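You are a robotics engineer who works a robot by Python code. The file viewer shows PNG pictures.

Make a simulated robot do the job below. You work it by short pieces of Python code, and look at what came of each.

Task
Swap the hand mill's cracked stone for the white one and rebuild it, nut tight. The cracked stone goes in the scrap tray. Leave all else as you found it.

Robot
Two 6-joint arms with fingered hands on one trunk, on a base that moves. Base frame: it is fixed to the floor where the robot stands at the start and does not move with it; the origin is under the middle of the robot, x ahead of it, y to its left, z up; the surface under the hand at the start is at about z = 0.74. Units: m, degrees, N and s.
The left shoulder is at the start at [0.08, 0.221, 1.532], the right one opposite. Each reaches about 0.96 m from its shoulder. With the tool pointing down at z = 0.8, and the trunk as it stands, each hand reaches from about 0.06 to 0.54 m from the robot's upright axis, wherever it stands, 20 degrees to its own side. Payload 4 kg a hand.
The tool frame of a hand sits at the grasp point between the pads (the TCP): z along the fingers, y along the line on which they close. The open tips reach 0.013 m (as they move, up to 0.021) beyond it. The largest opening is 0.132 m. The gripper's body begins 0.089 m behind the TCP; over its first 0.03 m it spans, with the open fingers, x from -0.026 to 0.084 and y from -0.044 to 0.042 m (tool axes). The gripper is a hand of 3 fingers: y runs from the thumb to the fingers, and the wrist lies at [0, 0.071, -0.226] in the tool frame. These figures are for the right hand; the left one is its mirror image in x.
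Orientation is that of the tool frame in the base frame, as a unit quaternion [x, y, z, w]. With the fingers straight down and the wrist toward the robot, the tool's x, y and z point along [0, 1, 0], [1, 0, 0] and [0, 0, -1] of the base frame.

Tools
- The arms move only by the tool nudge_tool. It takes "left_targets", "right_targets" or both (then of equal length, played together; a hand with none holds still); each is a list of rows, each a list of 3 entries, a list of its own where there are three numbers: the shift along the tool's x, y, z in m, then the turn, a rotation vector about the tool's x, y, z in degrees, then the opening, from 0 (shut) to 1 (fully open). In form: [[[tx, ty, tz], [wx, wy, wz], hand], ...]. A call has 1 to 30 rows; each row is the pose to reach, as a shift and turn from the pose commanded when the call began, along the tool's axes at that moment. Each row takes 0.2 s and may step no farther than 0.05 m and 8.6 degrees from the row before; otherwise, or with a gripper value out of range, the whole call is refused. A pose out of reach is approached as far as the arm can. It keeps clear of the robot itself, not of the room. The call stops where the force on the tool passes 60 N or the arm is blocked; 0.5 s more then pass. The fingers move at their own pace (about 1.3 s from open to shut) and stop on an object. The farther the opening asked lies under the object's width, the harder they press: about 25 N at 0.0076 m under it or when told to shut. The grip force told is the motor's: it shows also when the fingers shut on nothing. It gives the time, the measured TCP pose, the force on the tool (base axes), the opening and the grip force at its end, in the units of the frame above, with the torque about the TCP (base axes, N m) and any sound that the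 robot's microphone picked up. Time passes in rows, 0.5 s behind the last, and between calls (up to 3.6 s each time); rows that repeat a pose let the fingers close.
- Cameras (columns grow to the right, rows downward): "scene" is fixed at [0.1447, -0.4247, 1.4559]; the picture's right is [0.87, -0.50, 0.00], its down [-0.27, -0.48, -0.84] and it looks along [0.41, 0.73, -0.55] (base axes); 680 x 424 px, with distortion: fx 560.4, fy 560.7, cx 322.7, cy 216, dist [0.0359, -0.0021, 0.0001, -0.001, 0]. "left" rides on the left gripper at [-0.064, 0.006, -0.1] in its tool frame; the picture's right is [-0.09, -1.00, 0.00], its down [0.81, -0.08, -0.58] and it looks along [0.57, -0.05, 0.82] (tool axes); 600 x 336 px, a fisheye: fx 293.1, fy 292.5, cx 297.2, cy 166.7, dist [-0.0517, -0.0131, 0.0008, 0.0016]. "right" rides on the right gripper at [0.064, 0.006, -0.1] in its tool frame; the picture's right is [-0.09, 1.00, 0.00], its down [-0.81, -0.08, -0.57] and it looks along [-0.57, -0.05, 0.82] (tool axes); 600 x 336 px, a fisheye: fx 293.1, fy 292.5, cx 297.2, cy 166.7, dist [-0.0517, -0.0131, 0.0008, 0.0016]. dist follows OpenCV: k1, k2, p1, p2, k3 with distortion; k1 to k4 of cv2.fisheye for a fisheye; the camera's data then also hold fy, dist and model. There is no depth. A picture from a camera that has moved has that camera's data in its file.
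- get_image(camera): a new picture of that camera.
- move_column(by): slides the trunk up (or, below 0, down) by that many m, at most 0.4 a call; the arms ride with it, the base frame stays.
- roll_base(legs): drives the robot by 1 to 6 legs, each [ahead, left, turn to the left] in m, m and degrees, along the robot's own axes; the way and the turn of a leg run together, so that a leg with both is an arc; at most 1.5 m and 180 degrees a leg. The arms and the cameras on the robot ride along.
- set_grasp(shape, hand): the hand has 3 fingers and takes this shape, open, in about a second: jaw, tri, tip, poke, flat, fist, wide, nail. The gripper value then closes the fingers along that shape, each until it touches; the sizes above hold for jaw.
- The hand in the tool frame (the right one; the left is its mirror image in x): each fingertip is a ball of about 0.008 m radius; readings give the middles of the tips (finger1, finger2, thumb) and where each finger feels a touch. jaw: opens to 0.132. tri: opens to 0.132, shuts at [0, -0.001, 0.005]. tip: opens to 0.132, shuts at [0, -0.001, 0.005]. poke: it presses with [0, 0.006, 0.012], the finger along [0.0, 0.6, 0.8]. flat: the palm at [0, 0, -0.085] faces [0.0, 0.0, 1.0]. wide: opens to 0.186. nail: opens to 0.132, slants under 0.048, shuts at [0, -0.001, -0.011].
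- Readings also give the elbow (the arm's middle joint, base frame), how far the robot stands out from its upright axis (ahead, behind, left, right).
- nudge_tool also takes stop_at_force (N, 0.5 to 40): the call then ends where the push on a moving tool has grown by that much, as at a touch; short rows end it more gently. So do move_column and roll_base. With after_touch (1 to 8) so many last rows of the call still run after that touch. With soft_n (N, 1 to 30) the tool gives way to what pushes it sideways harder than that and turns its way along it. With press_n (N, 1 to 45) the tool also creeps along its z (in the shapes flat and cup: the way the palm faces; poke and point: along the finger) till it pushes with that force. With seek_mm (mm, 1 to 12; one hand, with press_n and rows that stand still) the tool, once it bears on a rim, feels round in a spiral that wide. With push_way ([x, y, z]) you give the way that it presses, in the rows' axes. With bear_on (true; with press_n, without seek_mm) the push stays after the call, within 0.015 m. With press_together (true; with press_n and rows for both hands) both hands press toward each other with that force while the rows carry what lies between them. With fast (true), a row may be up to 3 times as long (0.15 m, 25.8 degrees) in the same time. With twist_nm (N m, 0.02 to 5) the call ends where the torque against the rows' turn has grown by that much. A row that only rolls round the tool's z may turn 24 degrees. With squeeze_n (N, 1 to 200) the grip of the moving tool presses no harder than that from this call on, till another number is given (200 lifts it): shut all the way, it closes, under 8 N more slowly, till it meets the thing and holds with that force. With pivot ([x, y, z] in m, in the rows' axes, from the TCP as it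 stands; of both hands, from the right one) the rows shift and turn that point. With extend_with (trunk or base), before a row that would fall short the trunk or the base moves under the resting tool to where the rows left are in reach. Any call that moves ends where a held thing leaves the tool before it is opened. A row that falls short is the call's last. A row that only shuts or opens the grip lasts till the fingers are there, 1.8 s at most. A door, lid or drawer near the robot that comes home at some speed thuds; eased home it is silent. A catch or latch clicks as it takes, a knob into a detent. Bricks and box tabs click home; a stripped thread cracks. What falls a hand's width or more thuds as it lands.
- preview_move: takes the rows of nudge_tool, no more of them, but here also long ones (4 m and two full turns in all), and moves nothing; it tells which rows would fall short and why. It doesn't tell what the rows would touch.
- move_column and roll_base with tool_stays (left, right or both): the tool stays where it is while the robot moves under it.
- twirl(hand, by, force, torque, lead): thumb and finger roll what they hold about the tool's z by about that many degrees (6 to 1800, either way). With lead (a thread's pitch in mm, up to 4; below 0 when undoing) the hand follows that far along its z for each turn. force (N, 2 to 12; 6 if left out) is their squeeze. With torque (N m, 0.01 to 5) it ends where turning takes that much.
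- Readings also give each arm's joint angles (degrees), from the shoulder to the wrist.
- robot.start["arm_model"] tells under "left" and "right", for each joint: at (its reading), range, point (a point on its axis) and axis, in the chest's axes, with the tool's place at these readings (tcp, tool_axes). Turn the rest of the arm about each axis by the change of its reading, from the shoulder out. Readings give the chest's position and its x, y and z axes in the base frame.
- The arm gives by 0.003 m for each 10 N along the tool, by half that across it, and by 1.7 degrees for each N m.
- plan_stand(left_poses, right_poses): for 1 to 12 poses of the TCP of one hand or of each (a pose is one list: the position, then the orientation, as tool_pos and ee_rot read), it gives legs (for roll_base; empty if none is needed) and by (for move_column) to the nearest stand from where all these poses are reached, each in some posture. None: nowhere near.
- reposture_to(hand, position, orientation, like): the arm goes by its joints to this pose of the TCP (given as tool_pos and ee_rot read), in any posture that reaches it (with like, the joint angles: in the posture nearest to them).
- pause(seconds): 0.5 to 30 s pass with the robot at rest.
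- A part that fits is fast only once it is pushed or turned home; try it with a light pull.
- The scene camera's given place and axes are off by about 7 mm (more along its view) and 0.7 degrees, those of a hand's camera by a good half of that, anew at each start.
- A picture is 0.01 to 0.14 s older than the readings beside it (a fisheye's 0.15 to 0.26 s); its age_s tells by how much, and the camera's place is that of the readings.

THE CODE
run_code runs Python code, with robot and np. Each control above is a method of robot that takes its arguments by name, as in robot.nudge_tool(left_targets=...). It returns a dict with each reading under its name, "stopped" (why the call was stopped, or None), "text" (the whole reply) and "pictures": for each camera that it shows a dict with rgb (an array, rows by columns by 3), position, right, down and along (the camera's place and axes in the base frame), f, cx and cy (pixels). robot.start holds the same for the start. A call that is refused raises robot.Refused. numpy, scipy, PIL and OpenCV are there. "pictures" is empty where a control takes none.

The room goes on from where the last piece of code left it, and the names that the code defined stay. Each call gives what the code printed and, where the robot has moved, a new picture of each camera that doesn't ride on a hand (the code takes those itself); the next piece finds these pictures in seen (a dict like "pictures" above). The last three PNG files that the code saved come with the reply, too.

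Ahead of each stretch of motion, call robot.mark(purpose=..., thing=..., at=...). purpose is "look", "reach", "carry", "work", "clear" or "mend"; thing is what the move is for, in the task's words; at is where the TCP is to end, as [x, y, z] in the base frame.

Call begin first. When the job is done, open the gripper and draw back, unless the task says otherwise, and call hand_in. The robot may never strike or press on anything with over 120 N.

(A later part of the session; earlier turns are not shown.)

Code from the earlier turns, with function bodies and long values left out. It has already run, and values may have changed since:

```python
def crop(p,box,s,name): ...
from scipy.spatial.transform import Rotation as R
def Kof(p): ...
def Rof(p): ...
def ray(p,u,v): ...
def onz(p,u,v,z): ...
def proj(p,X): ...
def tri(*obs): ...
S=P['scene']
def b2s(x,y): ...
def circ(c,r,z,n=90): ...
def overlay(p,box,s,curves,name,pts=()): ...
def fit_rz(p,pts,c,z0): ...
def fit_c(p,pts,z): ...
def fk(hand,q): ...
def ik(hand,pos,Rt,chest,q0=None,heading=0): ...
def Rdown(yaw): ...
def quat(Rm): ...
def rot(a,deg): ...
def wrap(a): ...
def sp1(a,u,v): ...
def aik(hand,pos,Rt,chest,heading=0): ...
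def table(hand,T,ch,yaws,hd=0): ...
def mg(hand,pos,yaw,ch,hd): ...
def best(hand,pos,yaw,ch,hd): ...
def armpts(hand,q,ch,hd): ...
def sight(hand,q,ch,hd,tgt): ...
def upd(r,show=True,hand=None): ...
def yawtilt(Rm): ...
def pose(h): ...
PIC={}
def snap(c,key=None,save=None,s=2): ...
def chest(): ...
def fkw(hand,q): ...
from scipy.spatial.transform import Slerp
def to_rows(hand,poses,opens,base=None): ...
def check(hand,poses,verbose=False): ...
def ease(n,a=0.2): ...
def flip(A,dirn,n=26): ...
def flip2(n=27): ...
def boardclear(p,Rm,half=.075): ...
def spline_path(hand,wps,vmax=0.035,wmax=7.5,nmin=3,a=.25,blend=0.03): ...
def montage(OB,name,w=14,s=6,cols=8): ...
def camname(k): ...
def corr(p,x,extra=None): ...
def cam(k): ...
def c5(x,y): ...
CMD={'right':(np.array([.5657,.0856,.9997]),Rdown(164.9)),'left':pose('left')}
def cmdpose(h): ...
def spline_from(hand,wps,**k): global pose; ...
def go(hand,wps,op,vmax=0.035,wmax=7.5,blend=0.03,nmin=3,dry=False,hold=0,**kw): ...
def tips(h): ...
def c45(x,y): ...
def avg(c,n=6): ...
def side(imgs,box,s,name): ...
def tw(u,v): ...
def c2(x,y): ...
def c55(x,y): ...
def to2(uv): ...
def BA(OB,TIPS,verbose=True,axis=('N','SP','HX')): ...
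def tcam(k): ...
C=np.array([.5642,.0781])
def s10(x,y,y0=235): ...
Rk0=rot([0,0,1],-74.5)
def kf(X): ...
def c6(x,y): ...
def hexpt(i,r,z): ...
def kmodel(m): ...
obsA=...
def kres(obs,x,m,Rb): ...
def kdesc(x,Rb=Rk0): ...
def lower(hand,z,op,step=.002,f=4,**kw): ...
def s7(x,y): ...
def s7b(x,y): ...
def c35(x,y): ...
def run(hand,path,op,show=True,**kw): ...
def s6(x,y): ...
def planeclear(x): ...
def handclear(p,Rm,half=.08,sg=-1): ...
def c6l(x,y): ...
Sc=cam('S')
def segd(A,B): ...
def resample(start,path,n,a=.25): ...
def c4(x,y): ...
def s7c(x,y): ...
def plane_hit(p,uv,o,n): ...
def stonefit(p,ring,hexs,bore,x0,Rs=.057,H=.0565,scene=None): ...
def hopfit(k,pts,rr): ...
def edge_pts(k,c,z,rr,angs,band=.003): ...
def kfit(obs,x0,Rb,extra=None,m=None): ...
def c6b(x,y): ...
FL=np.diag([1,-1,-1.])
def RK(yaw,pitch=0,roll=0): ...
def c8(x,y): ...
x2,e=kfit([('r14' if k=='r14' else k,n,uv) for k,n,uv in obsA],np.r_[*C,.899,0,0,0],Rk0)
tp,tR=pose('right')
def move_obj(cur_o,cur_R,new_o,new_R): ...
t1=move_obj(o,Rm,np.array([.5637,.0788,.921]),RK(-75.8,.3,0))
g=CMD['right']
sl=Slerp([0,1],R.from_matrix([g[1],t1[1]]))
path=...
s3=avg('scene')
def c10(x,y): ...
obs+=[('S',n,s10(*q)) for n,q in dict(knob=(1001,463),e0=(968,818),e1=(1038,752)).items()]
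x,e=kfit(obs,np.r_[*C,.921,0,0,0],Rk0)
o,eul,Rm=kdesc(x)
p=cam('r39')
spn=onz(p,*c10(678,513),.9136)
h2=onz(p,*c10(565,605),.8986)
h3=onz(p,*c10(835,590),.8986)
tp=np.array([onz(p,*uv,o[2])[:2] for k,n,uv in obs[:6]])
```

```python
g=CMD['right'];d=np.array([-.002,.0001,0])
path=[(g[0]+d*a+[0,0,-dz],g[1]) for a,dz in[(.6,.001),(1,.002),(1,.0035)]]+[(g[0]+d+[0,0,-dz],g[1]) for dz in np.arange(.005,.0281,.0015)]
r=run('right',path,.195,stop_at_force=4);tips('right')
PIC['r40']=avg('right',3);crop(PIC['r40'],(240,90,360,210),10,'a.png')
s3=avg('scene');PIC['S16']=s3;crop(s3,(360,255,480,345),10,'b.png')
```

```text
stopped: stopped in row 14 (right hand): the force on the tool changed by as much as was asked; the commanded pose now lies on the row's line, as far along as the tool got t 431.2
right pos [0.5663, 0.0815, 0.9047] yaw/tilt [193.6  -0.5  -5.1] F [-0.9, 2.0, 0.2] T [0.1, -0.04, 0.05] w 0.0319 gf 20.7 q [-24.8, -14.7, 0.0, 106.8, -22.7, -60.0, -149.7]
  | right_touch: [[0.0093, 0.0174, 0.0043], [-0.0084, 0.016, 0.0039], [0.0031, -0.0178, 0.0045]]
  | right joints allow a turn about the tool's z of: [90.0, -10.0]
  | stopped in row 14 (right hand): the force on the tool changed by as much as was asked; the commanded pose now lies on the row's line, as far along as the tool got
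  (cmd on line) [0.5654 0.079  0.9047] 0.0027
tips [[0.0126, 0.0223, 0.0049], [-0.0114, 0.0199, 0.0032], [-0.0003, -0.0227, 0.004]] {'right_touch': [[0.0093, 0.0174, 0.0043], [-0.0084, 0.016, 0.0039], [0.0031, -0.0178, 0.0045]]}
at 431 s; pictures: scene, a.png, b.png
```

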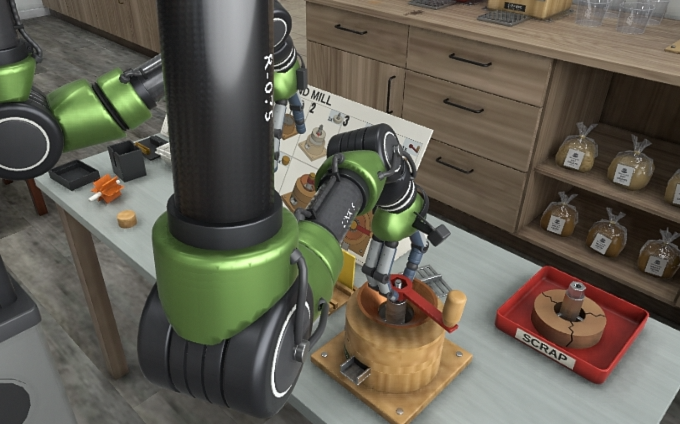

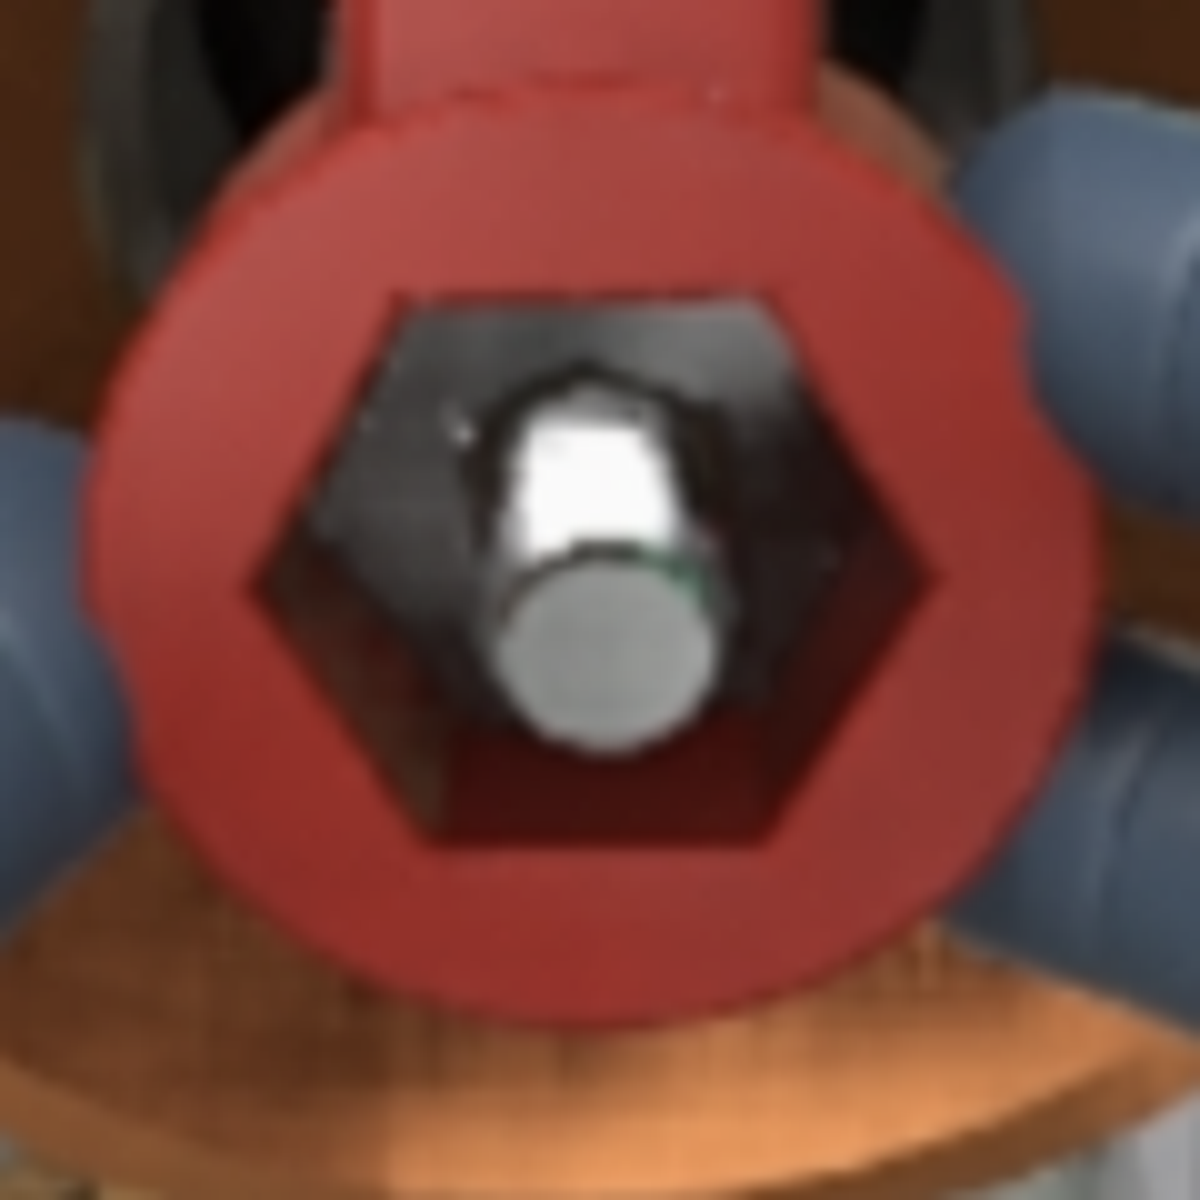

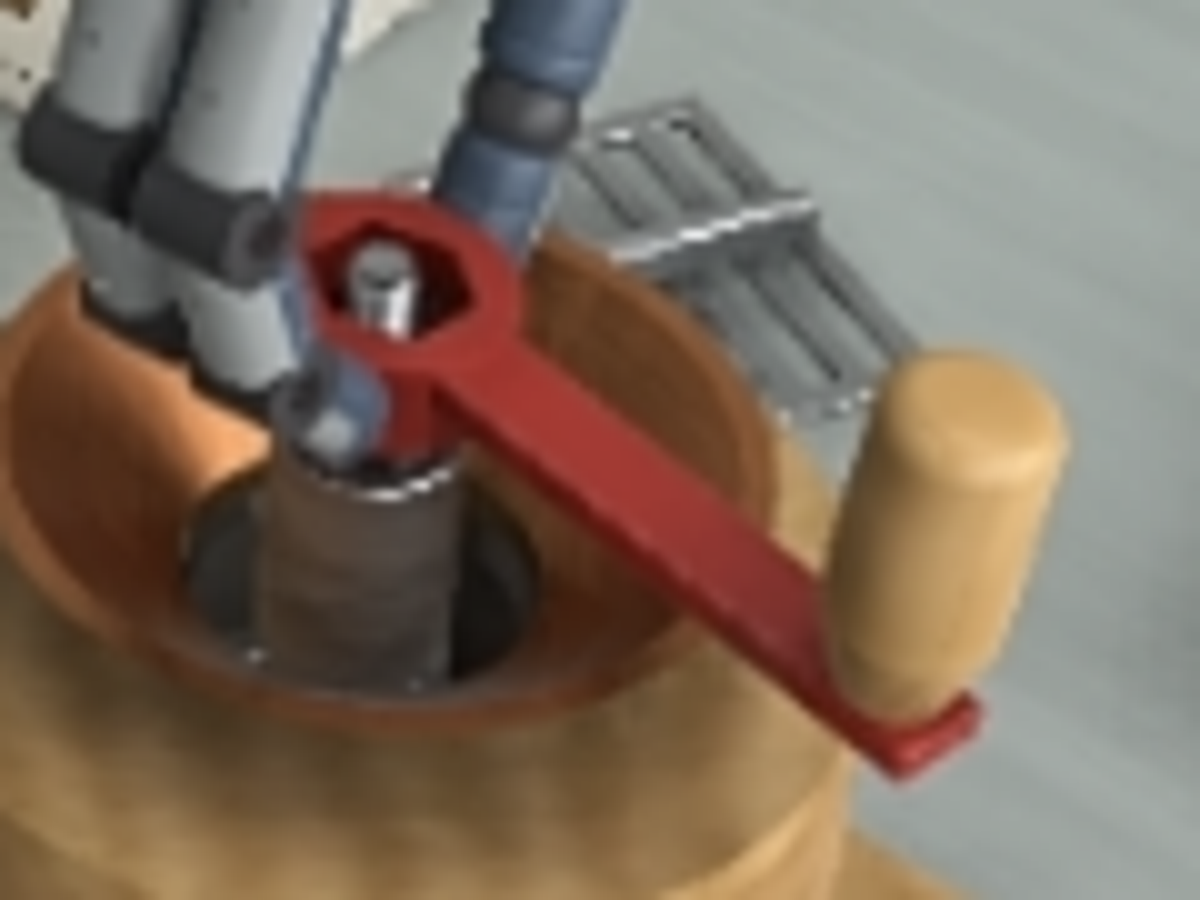

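```python
obs=[('r40',n,c10(*q)) for n,q in dict(t0=(393,293),t1=(242,590),t2=(425,850),t3=(770,850),t4=(942,578),t5=(765,291)).items()]
obs+=[('S',n,s10(*q,255)) for n,q in dict(knob=(967,413),e0=(900,760),e1=(977,695)).items()]
x,e=kfit(obs,np.r_[*C,.908,0,0,0],Rk0);o,eul,Rm=kdesc(x);print(o,eul,e,'bottom centre',o-Rm[:,2]*.016)
p=cam('r40');spn=onz(p,*c10(607,657),.9136);print('spindle',spn)
for a in range(0,360,60): print(a,np.round(o+Rm@hexpt(a//60,.0137,-.016)-[.5635,.079,.8986],4))
```

```text
[0.566  0.0778 0.9101] [-81.9   3.8  -0.2] 1.1060515224763547 bottom centre [0.5658 0.0789 0.8942]
spindle [0.5653 0.0792 0.9136]
0 [ 0.0108 -0.0109 -0.0052]
60 [ 0.0159  0.0018 -0.0045]
120 [ 0.0075  0.0126 -0.0037]
180 [-0.0061  0.0106 -0.0036]
240 [-0.0112 -0.002  -0.0044]
300 [-0.0028 -0.0128 -0.0052]
at 431 s; pictures: none, as the robot has not moved
```

```python
robot.mark(purpose='work',thing='crank',at=[.566,.081,.894])
oc=o-Rm[:,2]*.013
t1=move_obj(oc,Rm,oc+[-.0002,.0008,0],RK(-77.3,.5,0))
g=CMD['right'];sl=Slerp([0,1],R.from_matrix([g[1],t1[1]]))
path=[(g[0]+(t1[0]-g[0])*a+[0,0,-.001*a],sl(a).as_matrix()) for a in(.25,.5,.75,1)]+[(t1[0]+[0,0,-dz],t1[1]) for dz in np.arange(.0025,.0176,.0015)]
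check('right',path)
r=run('right',path,.195,stop_at_force=7);tips('right')
PIC['r41']=avg('right',3);crop(PIC['r41'],(240,90,360,210),10,'a.png')
s3=avg('scene');PIC['S17']=s3;crop(s3,(360,255,480,345),10,'b.png')
```

```text
n 15 min margin 18.9 max step 0.0025 1.4 max dq 0.9
stopped: stopped in row 15 (right hand): the force on the tool changed by as much as was asked; the commanded pose now lies on the row's line, as far along as the tool got t 434.7
right pos [0.5667, 0.0827, 0.8932] yaw/tilt [198.1   1.   -8.2] F [-2.5, 3.3, 0.0] T [0.06, -0.02, 0.04] w 0.0319 gf 20.6 q [-26.5, -14.3, 0.0, 104.1, -24.3, -58.0, -152.2]
  | right_touch: [[0.0092, 0.0193, 0.0038], [-0.0086, 0.0166, 0.003], [0.0024, -0.0171, 0.004]]
  | right joints allow a turn about the tool's z of: [90.0, -10.0]
  | stopped in row 15 (right hand): the force on the tool changed by as much as was asked; the commanded pose now lies on the row's line, as far along as the tool got
  (cmd on line) [0.5649 0.0802 0.8932] 0.0031
tips [[0.0118, 0.024, 0.0042], [-0.0112, 0.0201, 0.0033], [-0.0006, -0.0233, 0.0025]] {'right_touch': [[0.0092, 0.0193, 0.0038], [-0.0086, 0.0166, 0.003], [0.0024, -0.0171, 0.004]]}
at 435 s; pictures: scene, a.png, b.png
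```

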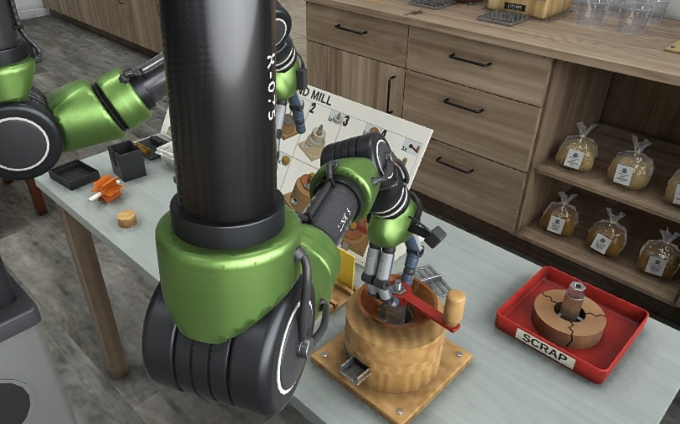

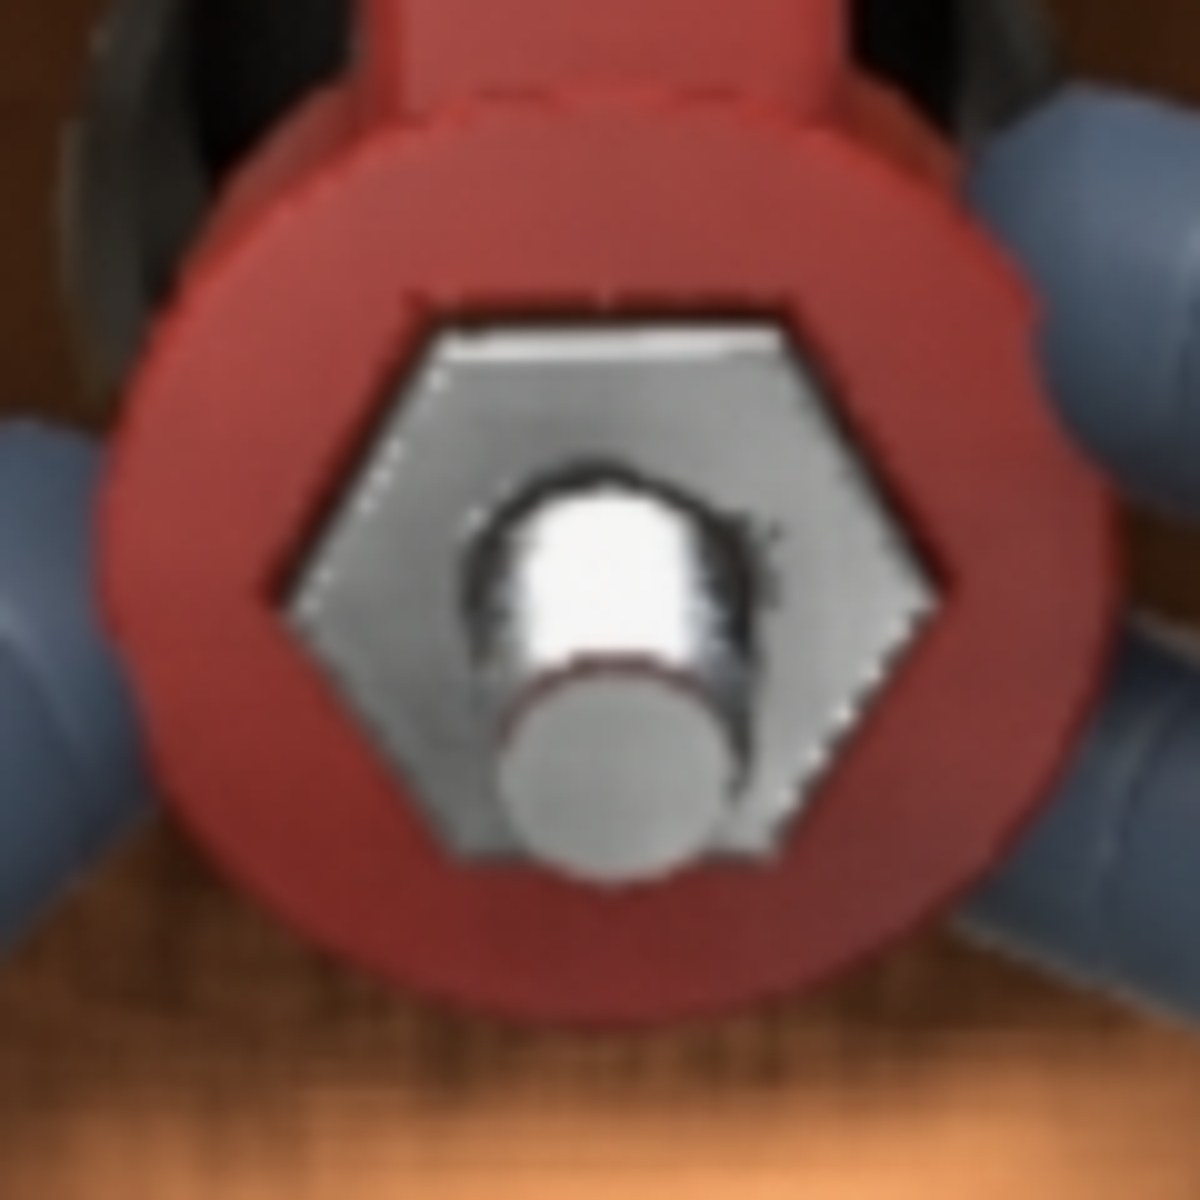

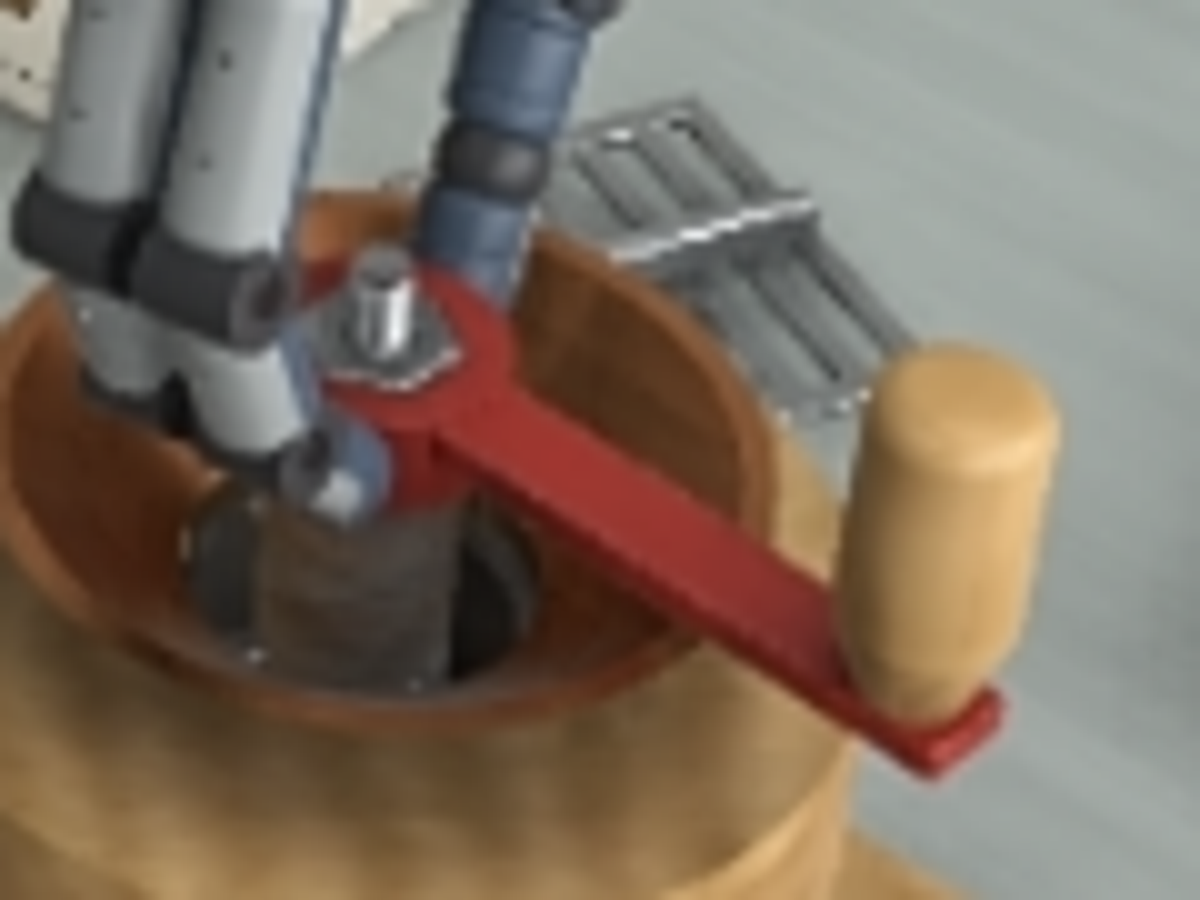

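```python
p=cam('r12');pts=[c2(*q) for q in[(503,318),(515,358),(552,386),(592,394),(640,384),(670,352),(678,315),(655,275),(605,250),(560,252),(522,277)]]
nf,e=fit_c(p,pts,.759);print(nf,e);NP_=nf[:2]
g=CMD['right']
robot.mark(purpose='clear',thing='crank',at=[*C,.97])
r=run('right',[g,g],[.33,.44])
robot.mark(purpose='reach',thing='nut',at=[*NP_,.757])
pr=spline_from('right',[((g[0][0]-.002,g[0][1],.975),Rdown(192)),((*NP_,.975),Rdown(150)),((*NP_,.797),Rdown(150))],vmax=.02,wmax=4,blend=.035);pr=resample(CMD['right'],pr,18);ms=check('right',pr)
if min(ms)>3:
    r=run('right',pr,(.44,.42));tips('right')
    PIC['r42']=avg('right',2);overlay(cam('r42'),(220,30,380,190),6,[circ(NP_,.018,.759)],'a.png')
    PIC['l13']=avg('left',3);crop(PIC['l13'],(120,130,280,300),6,'b.png')
```

```text
[ 0.5161 -0.085   0.0184] 0.0005085116894652832
stopped: None t 436.4
right pos [0.5646, 0.0805, 0.8925] yaw/tilt [198.1   0.9  -8.3] F [-0.1, 0.1, 0.6] T [0.02, 0.02, -0.01] w 0.0574 gf 0.1 q [-26.4, -14.4, 0.0, 104.1, -24.4, -58.0, -152.3]
  | right joints allow a turn about the tool's z of: [90.0, -10.0]
n 18 min margin 19.2 max step 0.0294 6.3 max dq 5.6
stopped: None t 440.5
right pos [0.5176, -0.0826, 0.7974] yaw/tilt [150.   -0.1  -0.2] F [-0.1, 0.1, 0.2] T [-0.01, -0.03, -0.02] w 0.0569 gf 0.2 q [-0.8, -25.2, 0.0, 95.2, -39.3, -47.1, -112.6]
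  | right joints allow a turn about the tool's z of: [280.0, -20.0]
tips [[0.012, 0.0358, 0.0058], [-0.0113, 0.036, 0.0046], [0.0002, -0.0378, 0.0044]] {}
at 441 s; pictures: scene, a.png, b.png
```

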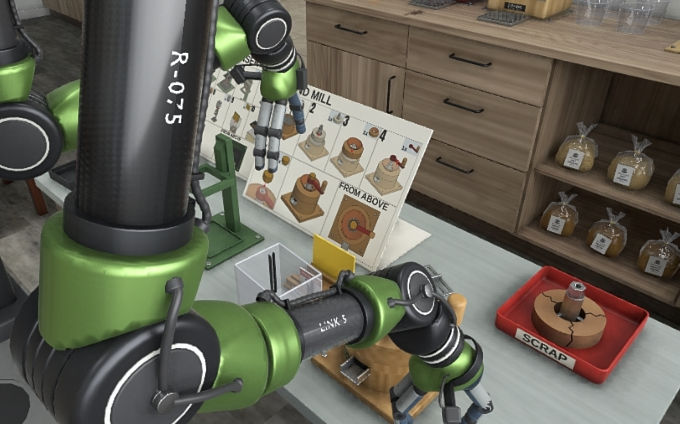

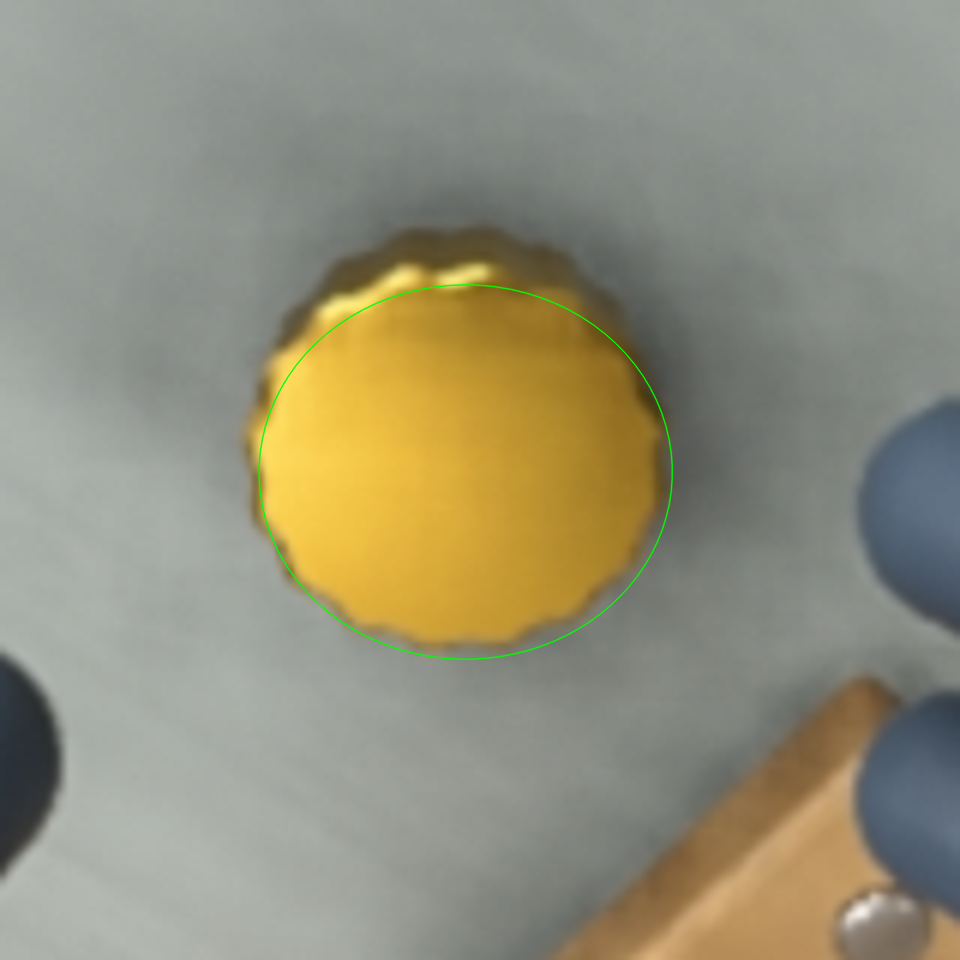

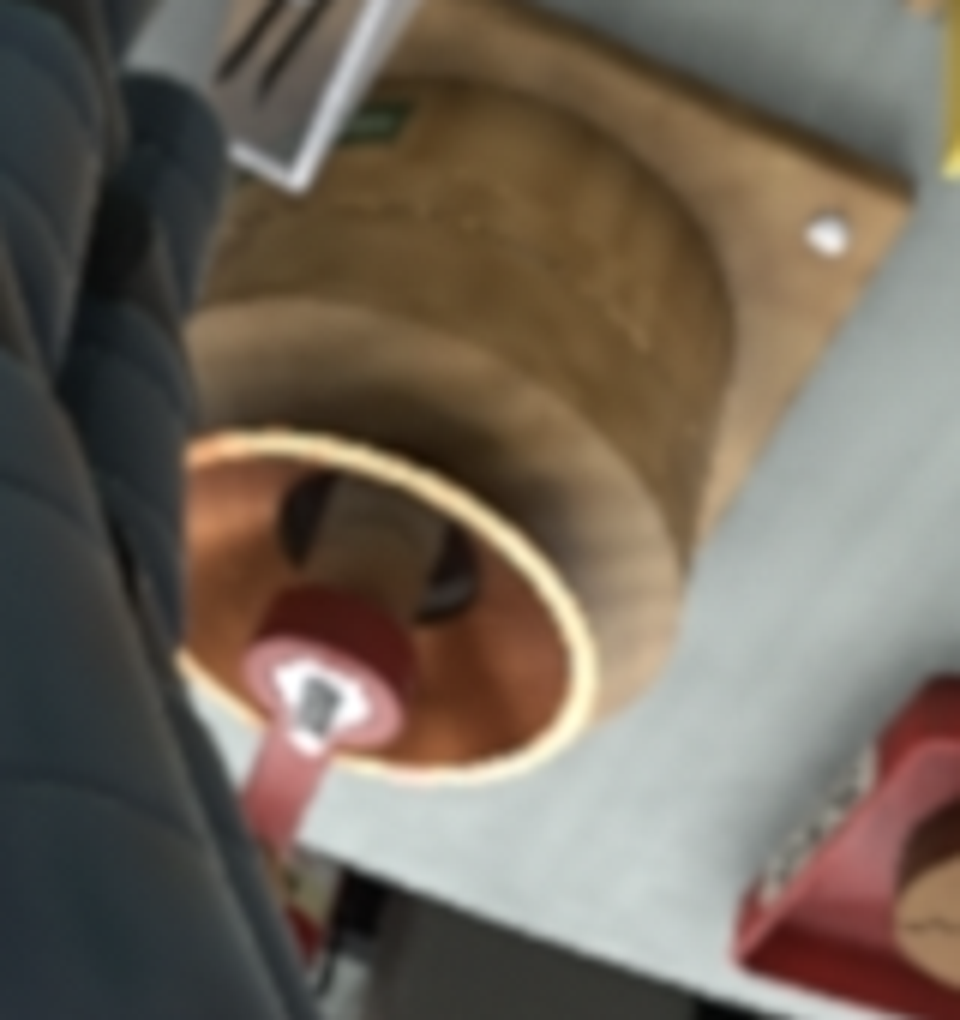

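```python
def c6c(x,y): return 220+x/6-.5,30+y/6-.5
pts=[c6c(*q) for q in[(246,440),(256,515),(290,580),(350,625),(425,647),(505,644),(575,617),(632,567),(660,500),(662,430),(635,360),(575,292),(490,268),(410,266),(325,305),(272,362)]]
tp=tcam('r42')
for z in(.037,.0385,.04): print(z,fit_c(tp,pts,z))
nt,_=fit_c(tp,pts,.0385)
g=CMD['right'];tgt=g[0]+g[1]@np.array([nt[0],nt[1]-.001,.040])
print(tgt)
path=[(g[0]+(tgt-g[0])*s,g[1]) for s in(.15,.45,.72,.9,.98,1)]
r=run('right',path,(.42,.35))
PIC['r43']=avg('right',2);overlay(tcam('r43'),(200,60,400,240),6,[circ((0,.001),.0182,-.0015)],'a.png')
```

```text
0.037 (array([0.0033, 0.0002, 0.0183]), np.float64(0.00044612223980925944))
0.0385 (array([0.0027, 0.0001, 0.0185]), np.float64(0.000450911506252788))
0.04 (array([0.002 , 0.0001, 0.0187]), np.float64(0.0004557007727256472))
[ 0.5155 -0.0878  0.757 ]
stopped: None t 442.4
right pos [0.5138, -0.0883, 0.757] yaw/tilt [150.   -0.1  -0.2] F [-0.3, 0.6, 0.4] T [0.0, 0.0, 0.0] w 0.0464 gf 0.0 q [0.2, -22.6, 0.0, 86.0, -43.5, -41.5, -107.2]
  | right joints allow a turn about the tool's z of: [300.0, -20.0]
at 442 s; pictures: scene, a.png
```

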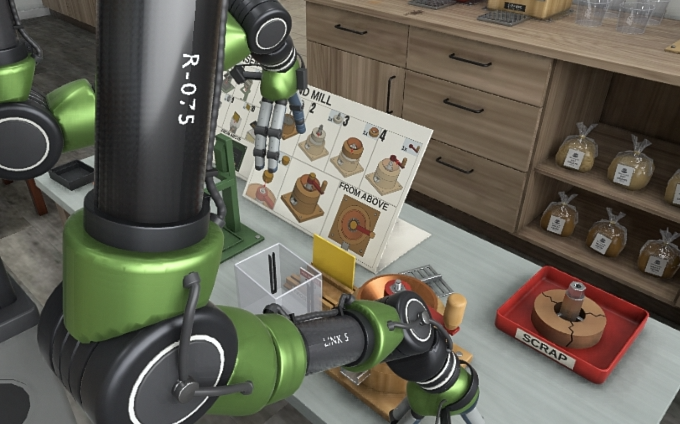

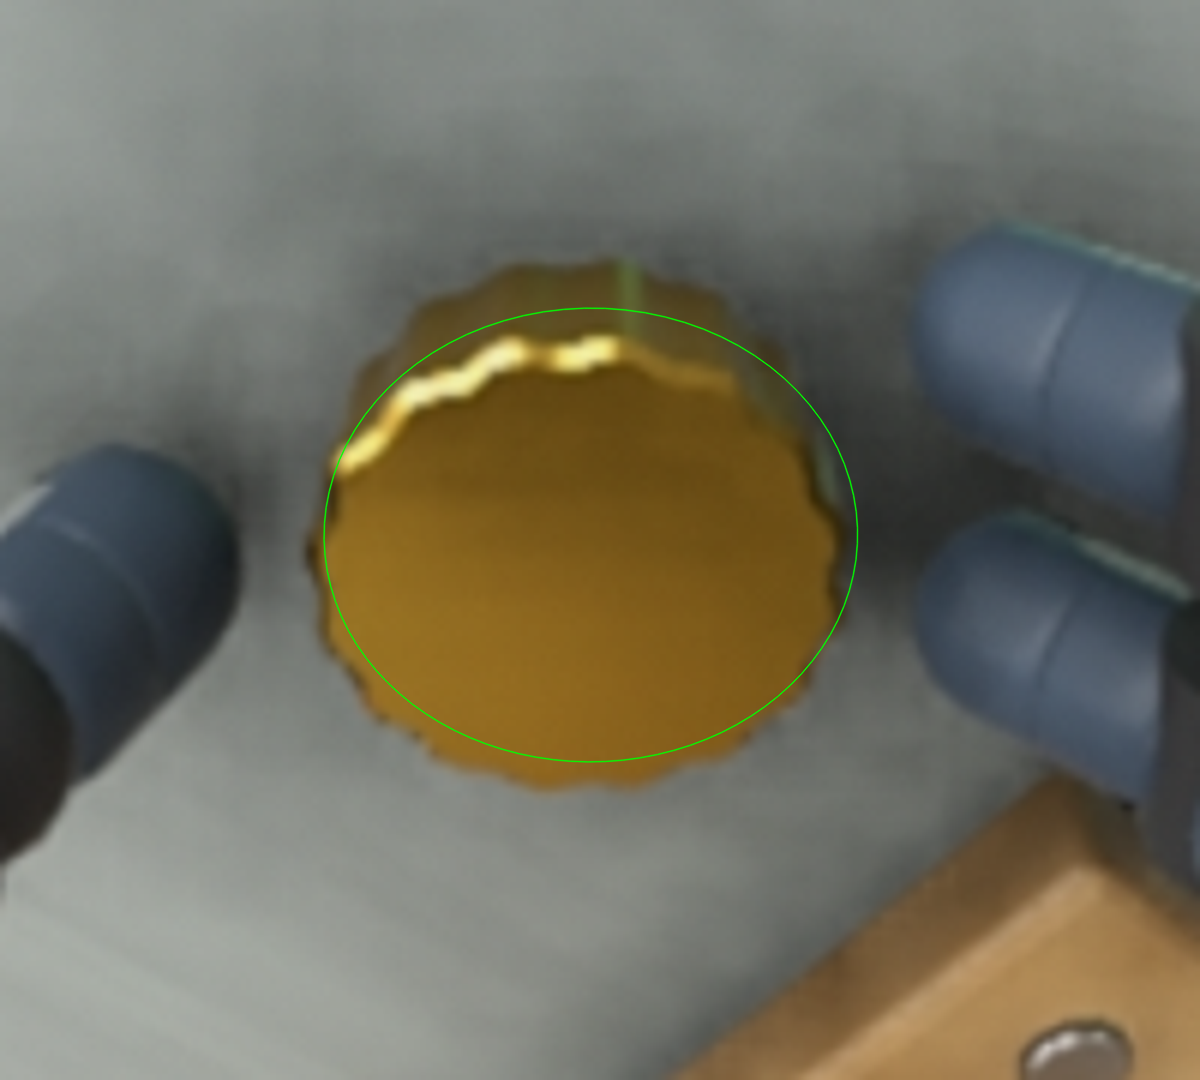

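```python
g=CMD['right'];g=(g[0]+g[1]@np.array([-.002,-.0007,0]),g[1])
r=run('right',[g,g,g,g],[.33,.3,.18,.18]);tips('right')
PIC['r44']=avg('right',2);overlay(tcam('r44'),(200,60,400,240),5,[circ((0,.001),.0182,-.0015)],'a.png')
if r['right_finger_force']>6:
    robot.mark(purpose='carry',thing='nut',at=[*C,.925])
    pr=spline_from('right',[((g[0][0],g[0][1],.98),Rdown(150)),((*C,.98),Rdown(185)),((*C,.943),Rdown(185))],vmax=.02,wmax=4,blend=.035);pr=resample(CMD['right'],pr,20);ms=check('right',pr)
    if min(ms)>3:
        r=run('right',pr,.18);tips('right')
        PIC['r45']=avg('right',3);overlay(tcam('r45'),(200,0,400,240),5,[circ((0,.001),.0182,-.0015)],'b.png')
        s3=avg('scene');PIC['S18']=s3;crop(s3,(365,240,435,315),14,'c.png')
```

```text
stopped: None t 444.2
right pos [0.5171, -0.0872, 0.7565] yaw/tilt [150.   -0.1  -0.2] F [0.1, -0.9, 0.1] T [0.0, 0.01, 0.0] w 0.031 gf 19.1 q [-0.2, -22.3, 0.0, 85.7, -43.6, -41.8, -106.9]
  | right_touch: [[0.0088, 0.0172, 0.0039], [-0.0088, 0.0158, 0.0035], [-0.0001, -0.0161, 0.0034]]
  | right joints allow a turn about the tool's z of: [300.0, -20.0]
tips [[0.0117, 0.0219, 0.0049], [-0.0124, 0.0213, 0.0039], [-0.0002, -0.0219, 0.0031]] {'right_touch': [[0.0088, 0.0172, 0.0039], [-0.0088, 0.0158, 0.0035], [-0.0001, -0.0161, 0.0034]]}
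n 20 min margin 18.7 max step 0.0252 5.4 max dq 5.4
stopped: None t 448.7
right pos [0.5661, 0.08, 0.9422] yaw/tilt [185.1   0.2   0.1] F [-0.7, -0.3, -0.9] T [0.01, 0.01, 0.03] w 0.0301 gf 20.6 q [-23.5, -16.5, 0.0, 114.1, -23.4, -64.5, -142.5]
  | right_touch: [[0.0082, 0.0172, 0.0039], [-0.009, 0.0159, 0.0041], [0.0007, -0.016, 0.0029]]
  | right joints allow a turn about the tool's z of: [80.0, -20.0]
tips [[0.0117, 0.0219, 0.0049], [-0.0124, 0.0213, 0.0039], [-0.0002, -0.0219, 0.0031]] {'right_touch': [[0.0082, 0.0172, 0.0039], [-0.009, 0.0159, 0.0041], [0.0007, -0.016, 0.0029]]}
at 449 s; pictures: scene, a.png, b.png, c.png
```

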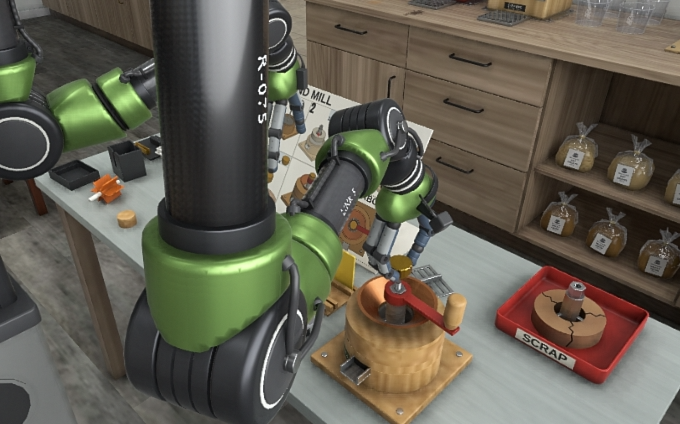

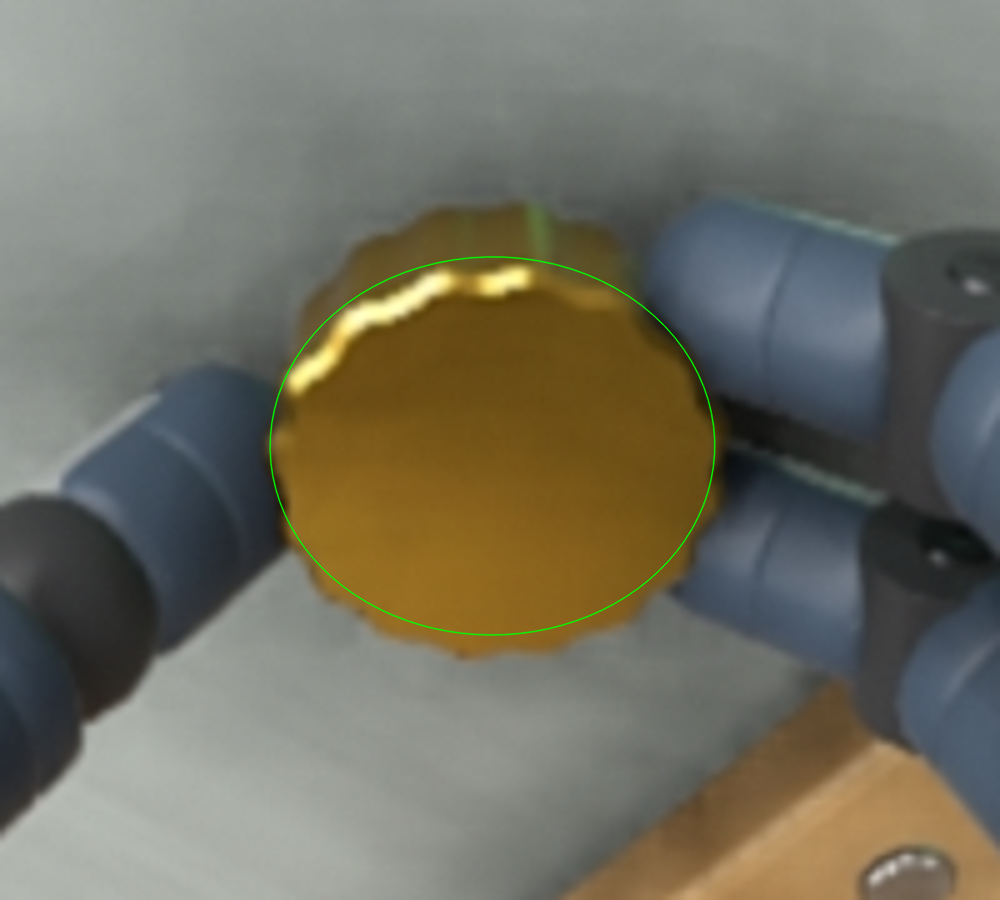

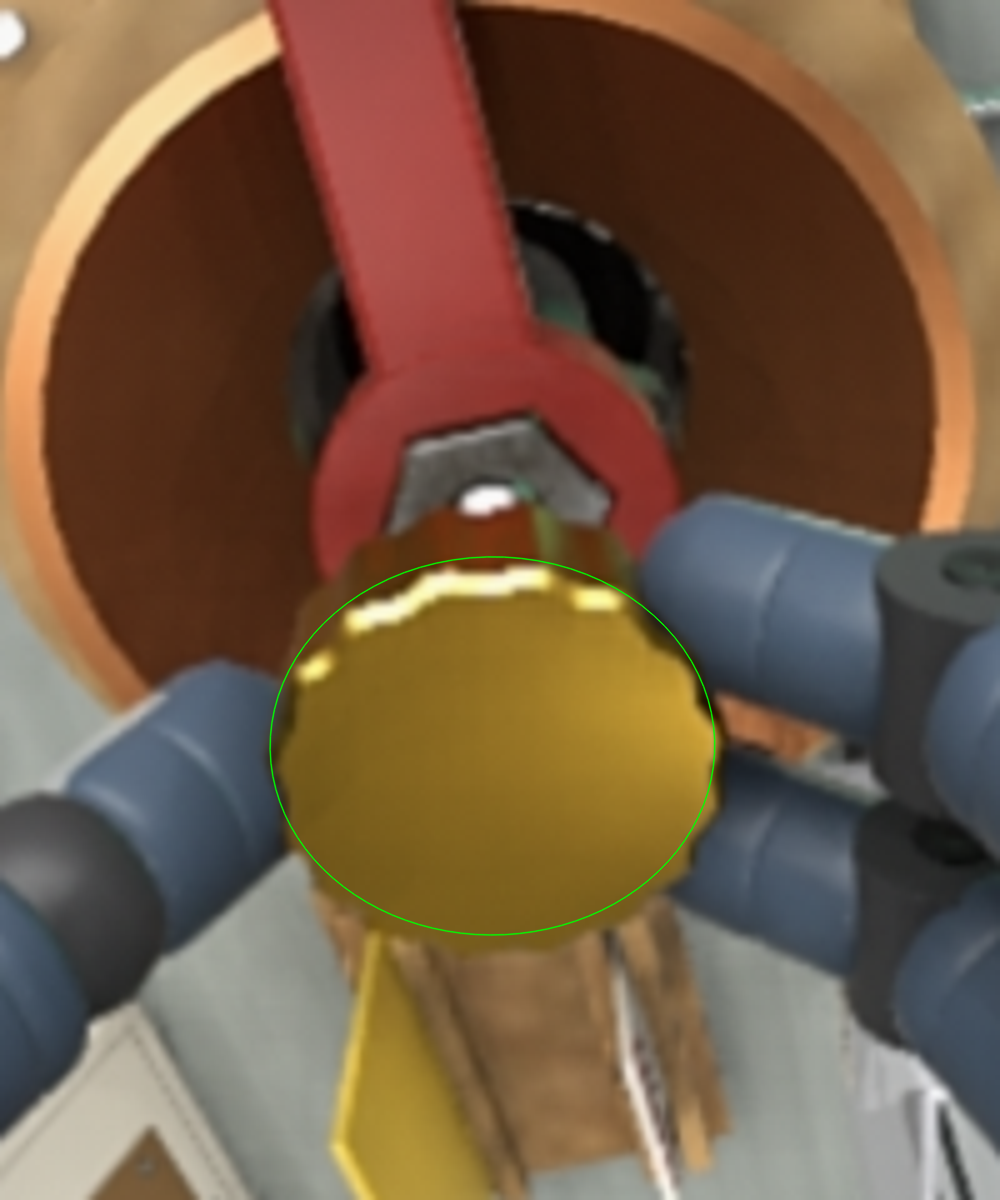

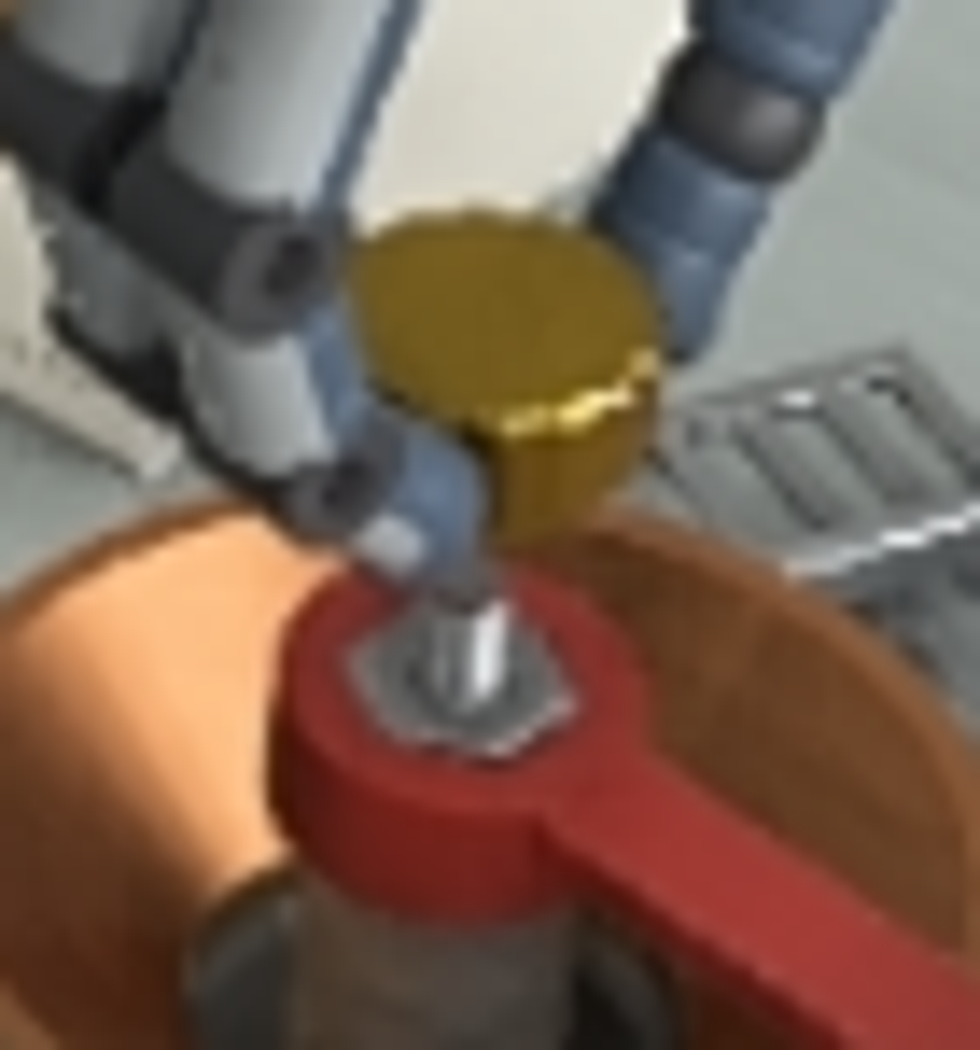

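```python
def c5b(x,y): return 200+x/5-.5,y/5-.5
tp=tcam('r45');zt=.9422-.8986
hc_=[onz(tp,*c5b(*q),zt) for q in[(407,447),(529,416),(613,497)]];hcen=hc_[0]+hc_[2]-hc_[1];print('hex centre in tool',hcen,[np.linalg.norm(h-hcen) for h in hc_])
print('boss',fit_c(tp,[c5b(*q) for q in[(313,520),(325,440),(375,378),(545,342),(620,385),(668,450),(680,500),(322,575)]],zt+.0005))
pts=[c5b(*q) for q in[(277,760),(290,830),(325,890),(390,932),(465,955),(545,950),(615,925),(680,875),(718,805),(722,735),(690,665),(620,595),(548,568),(435,572),(352,615),(300,668)]]
for z in(-.001,-.0025,-.004): print('nut',z,fit_c(tp,pts,z))
def s14(x,y): return 365+x/14-.5,240+y/14-.5
sp=[s14(*q) for q in[(350,270),(400,222),(480,208),(570,228),(640,280),(665,345),(630,402),(560,430),(490,430),(400,392)]]
for z in(.943,.945,.947): print('scene',z,fit_c(Sc,sp,z))
print('scene spindle',onz(Sc,*s14(467,578),.9136),'hex',onz(Sc,*s14(462,680),.8986))
```

```text
hex centre in tool [0.0018 0.0015 0.0436] [np.float64(0.01294324205929191), np.float64(0.013191764541343924), np.float64(0.013261475646190117)]
boss (array([0.0029, 0.0018, 0.02  ]), np.float64(0.00034305878598325096))
nut -0.001 (array([-0.002 ,  0.0014,  0.0189]), np.float64(0.000532507265224226))
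nut -0.0025 (array([-0.001 ,  0.0014,  0.0186]), np.float64(0.0005246551567961756))
nut -0.004 (array([-0.    ,  0.0015,  0.0183]), np.float64(0.0005168030484082667))
scene 0.943 (array([0.569 , 0.0826, 0.018 ]), np.float64(0.001078304115869167))
scene 0.945 (array([0.5673, 0.0806, 0.0179]), np.float64(0.0010740797198961483))
scene 0.947 (array([0.5657, 0.0787, 0.0178]), np.float64(0.0010698553239080512))
scene spindle [0.5638 0.0776 0.9136] hex [0.5648 0.0782 0.8986]
at 449 s; pictures: none, as the robot has not moved
```

```python
g=CMD['right'];d=np.array([-.0004,-.0014,0])
path=[(g[0]+d*a+[0,0,-dz],g[1]) for a,dz in[(.6,.002),(1,.005),(1,.008)]]+[(g[0]+d+[0,0,-dz],g[1]) for dz in np.arange(.0095,.0261,.0015)]
r=run('right',path,.18,stop_at_force=3.5);tips('right')
PIC['r46']=avg('right',3);overlay(tcam('r46'),(200,0,400,240),5,[circ((0,.001),.0182,-.0015)],'a.png')
s3=avg('scene');PIC['S19']=s3;side([S,s3],(372,250,427,320),10,'b.png')
```

```text
stopped: stopped in row 15 (right hand): the force on the tool changed by as much as was asked; the commanded pose now lies on the row's line, as far along as the tool got t 452.1
right pos [0.5652, 0.0795, 0.9186] yaw/tilt [185.1   0.   -0. ] F [-1.9, 1.5, -0.8] T [0.03, 0.04, 0.0] w 0.0301 gf 21.7 q [-23.4, -16.5, 0.0, 110.4, -24.0, -61.1, -141.0]
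  | right_touch: [[0.0086, 0.0159, 0.0038], [-0.0095, 0.0144, 0.0038], [-0.0004, -0.0171, 0.0026]]
  | right joints allow a turn about the tool's z of: [80.0, -20.0]
  | stopped in row 15 (right hand): the force on the tool changed by as much as was asked; the commanded pose now lies on the row's line, as far along as the tool got
  (cmd on line) [0.5638 0.0767 0.9186] 0.0031
tips [[0.0123, 0.0209, 0.0045], [-0.0114, 0.0192, 0.0039], [-0.0002, -0.0219, 0.0031]] {'right_touch': [[0.0086, 0.0159, 0.0038], [-0.0095, 0.0144, 0.0038], [-0.0004, -0.0171, 0.0026]]}
at 452 s; pictures: scene, a.png, b.png
```

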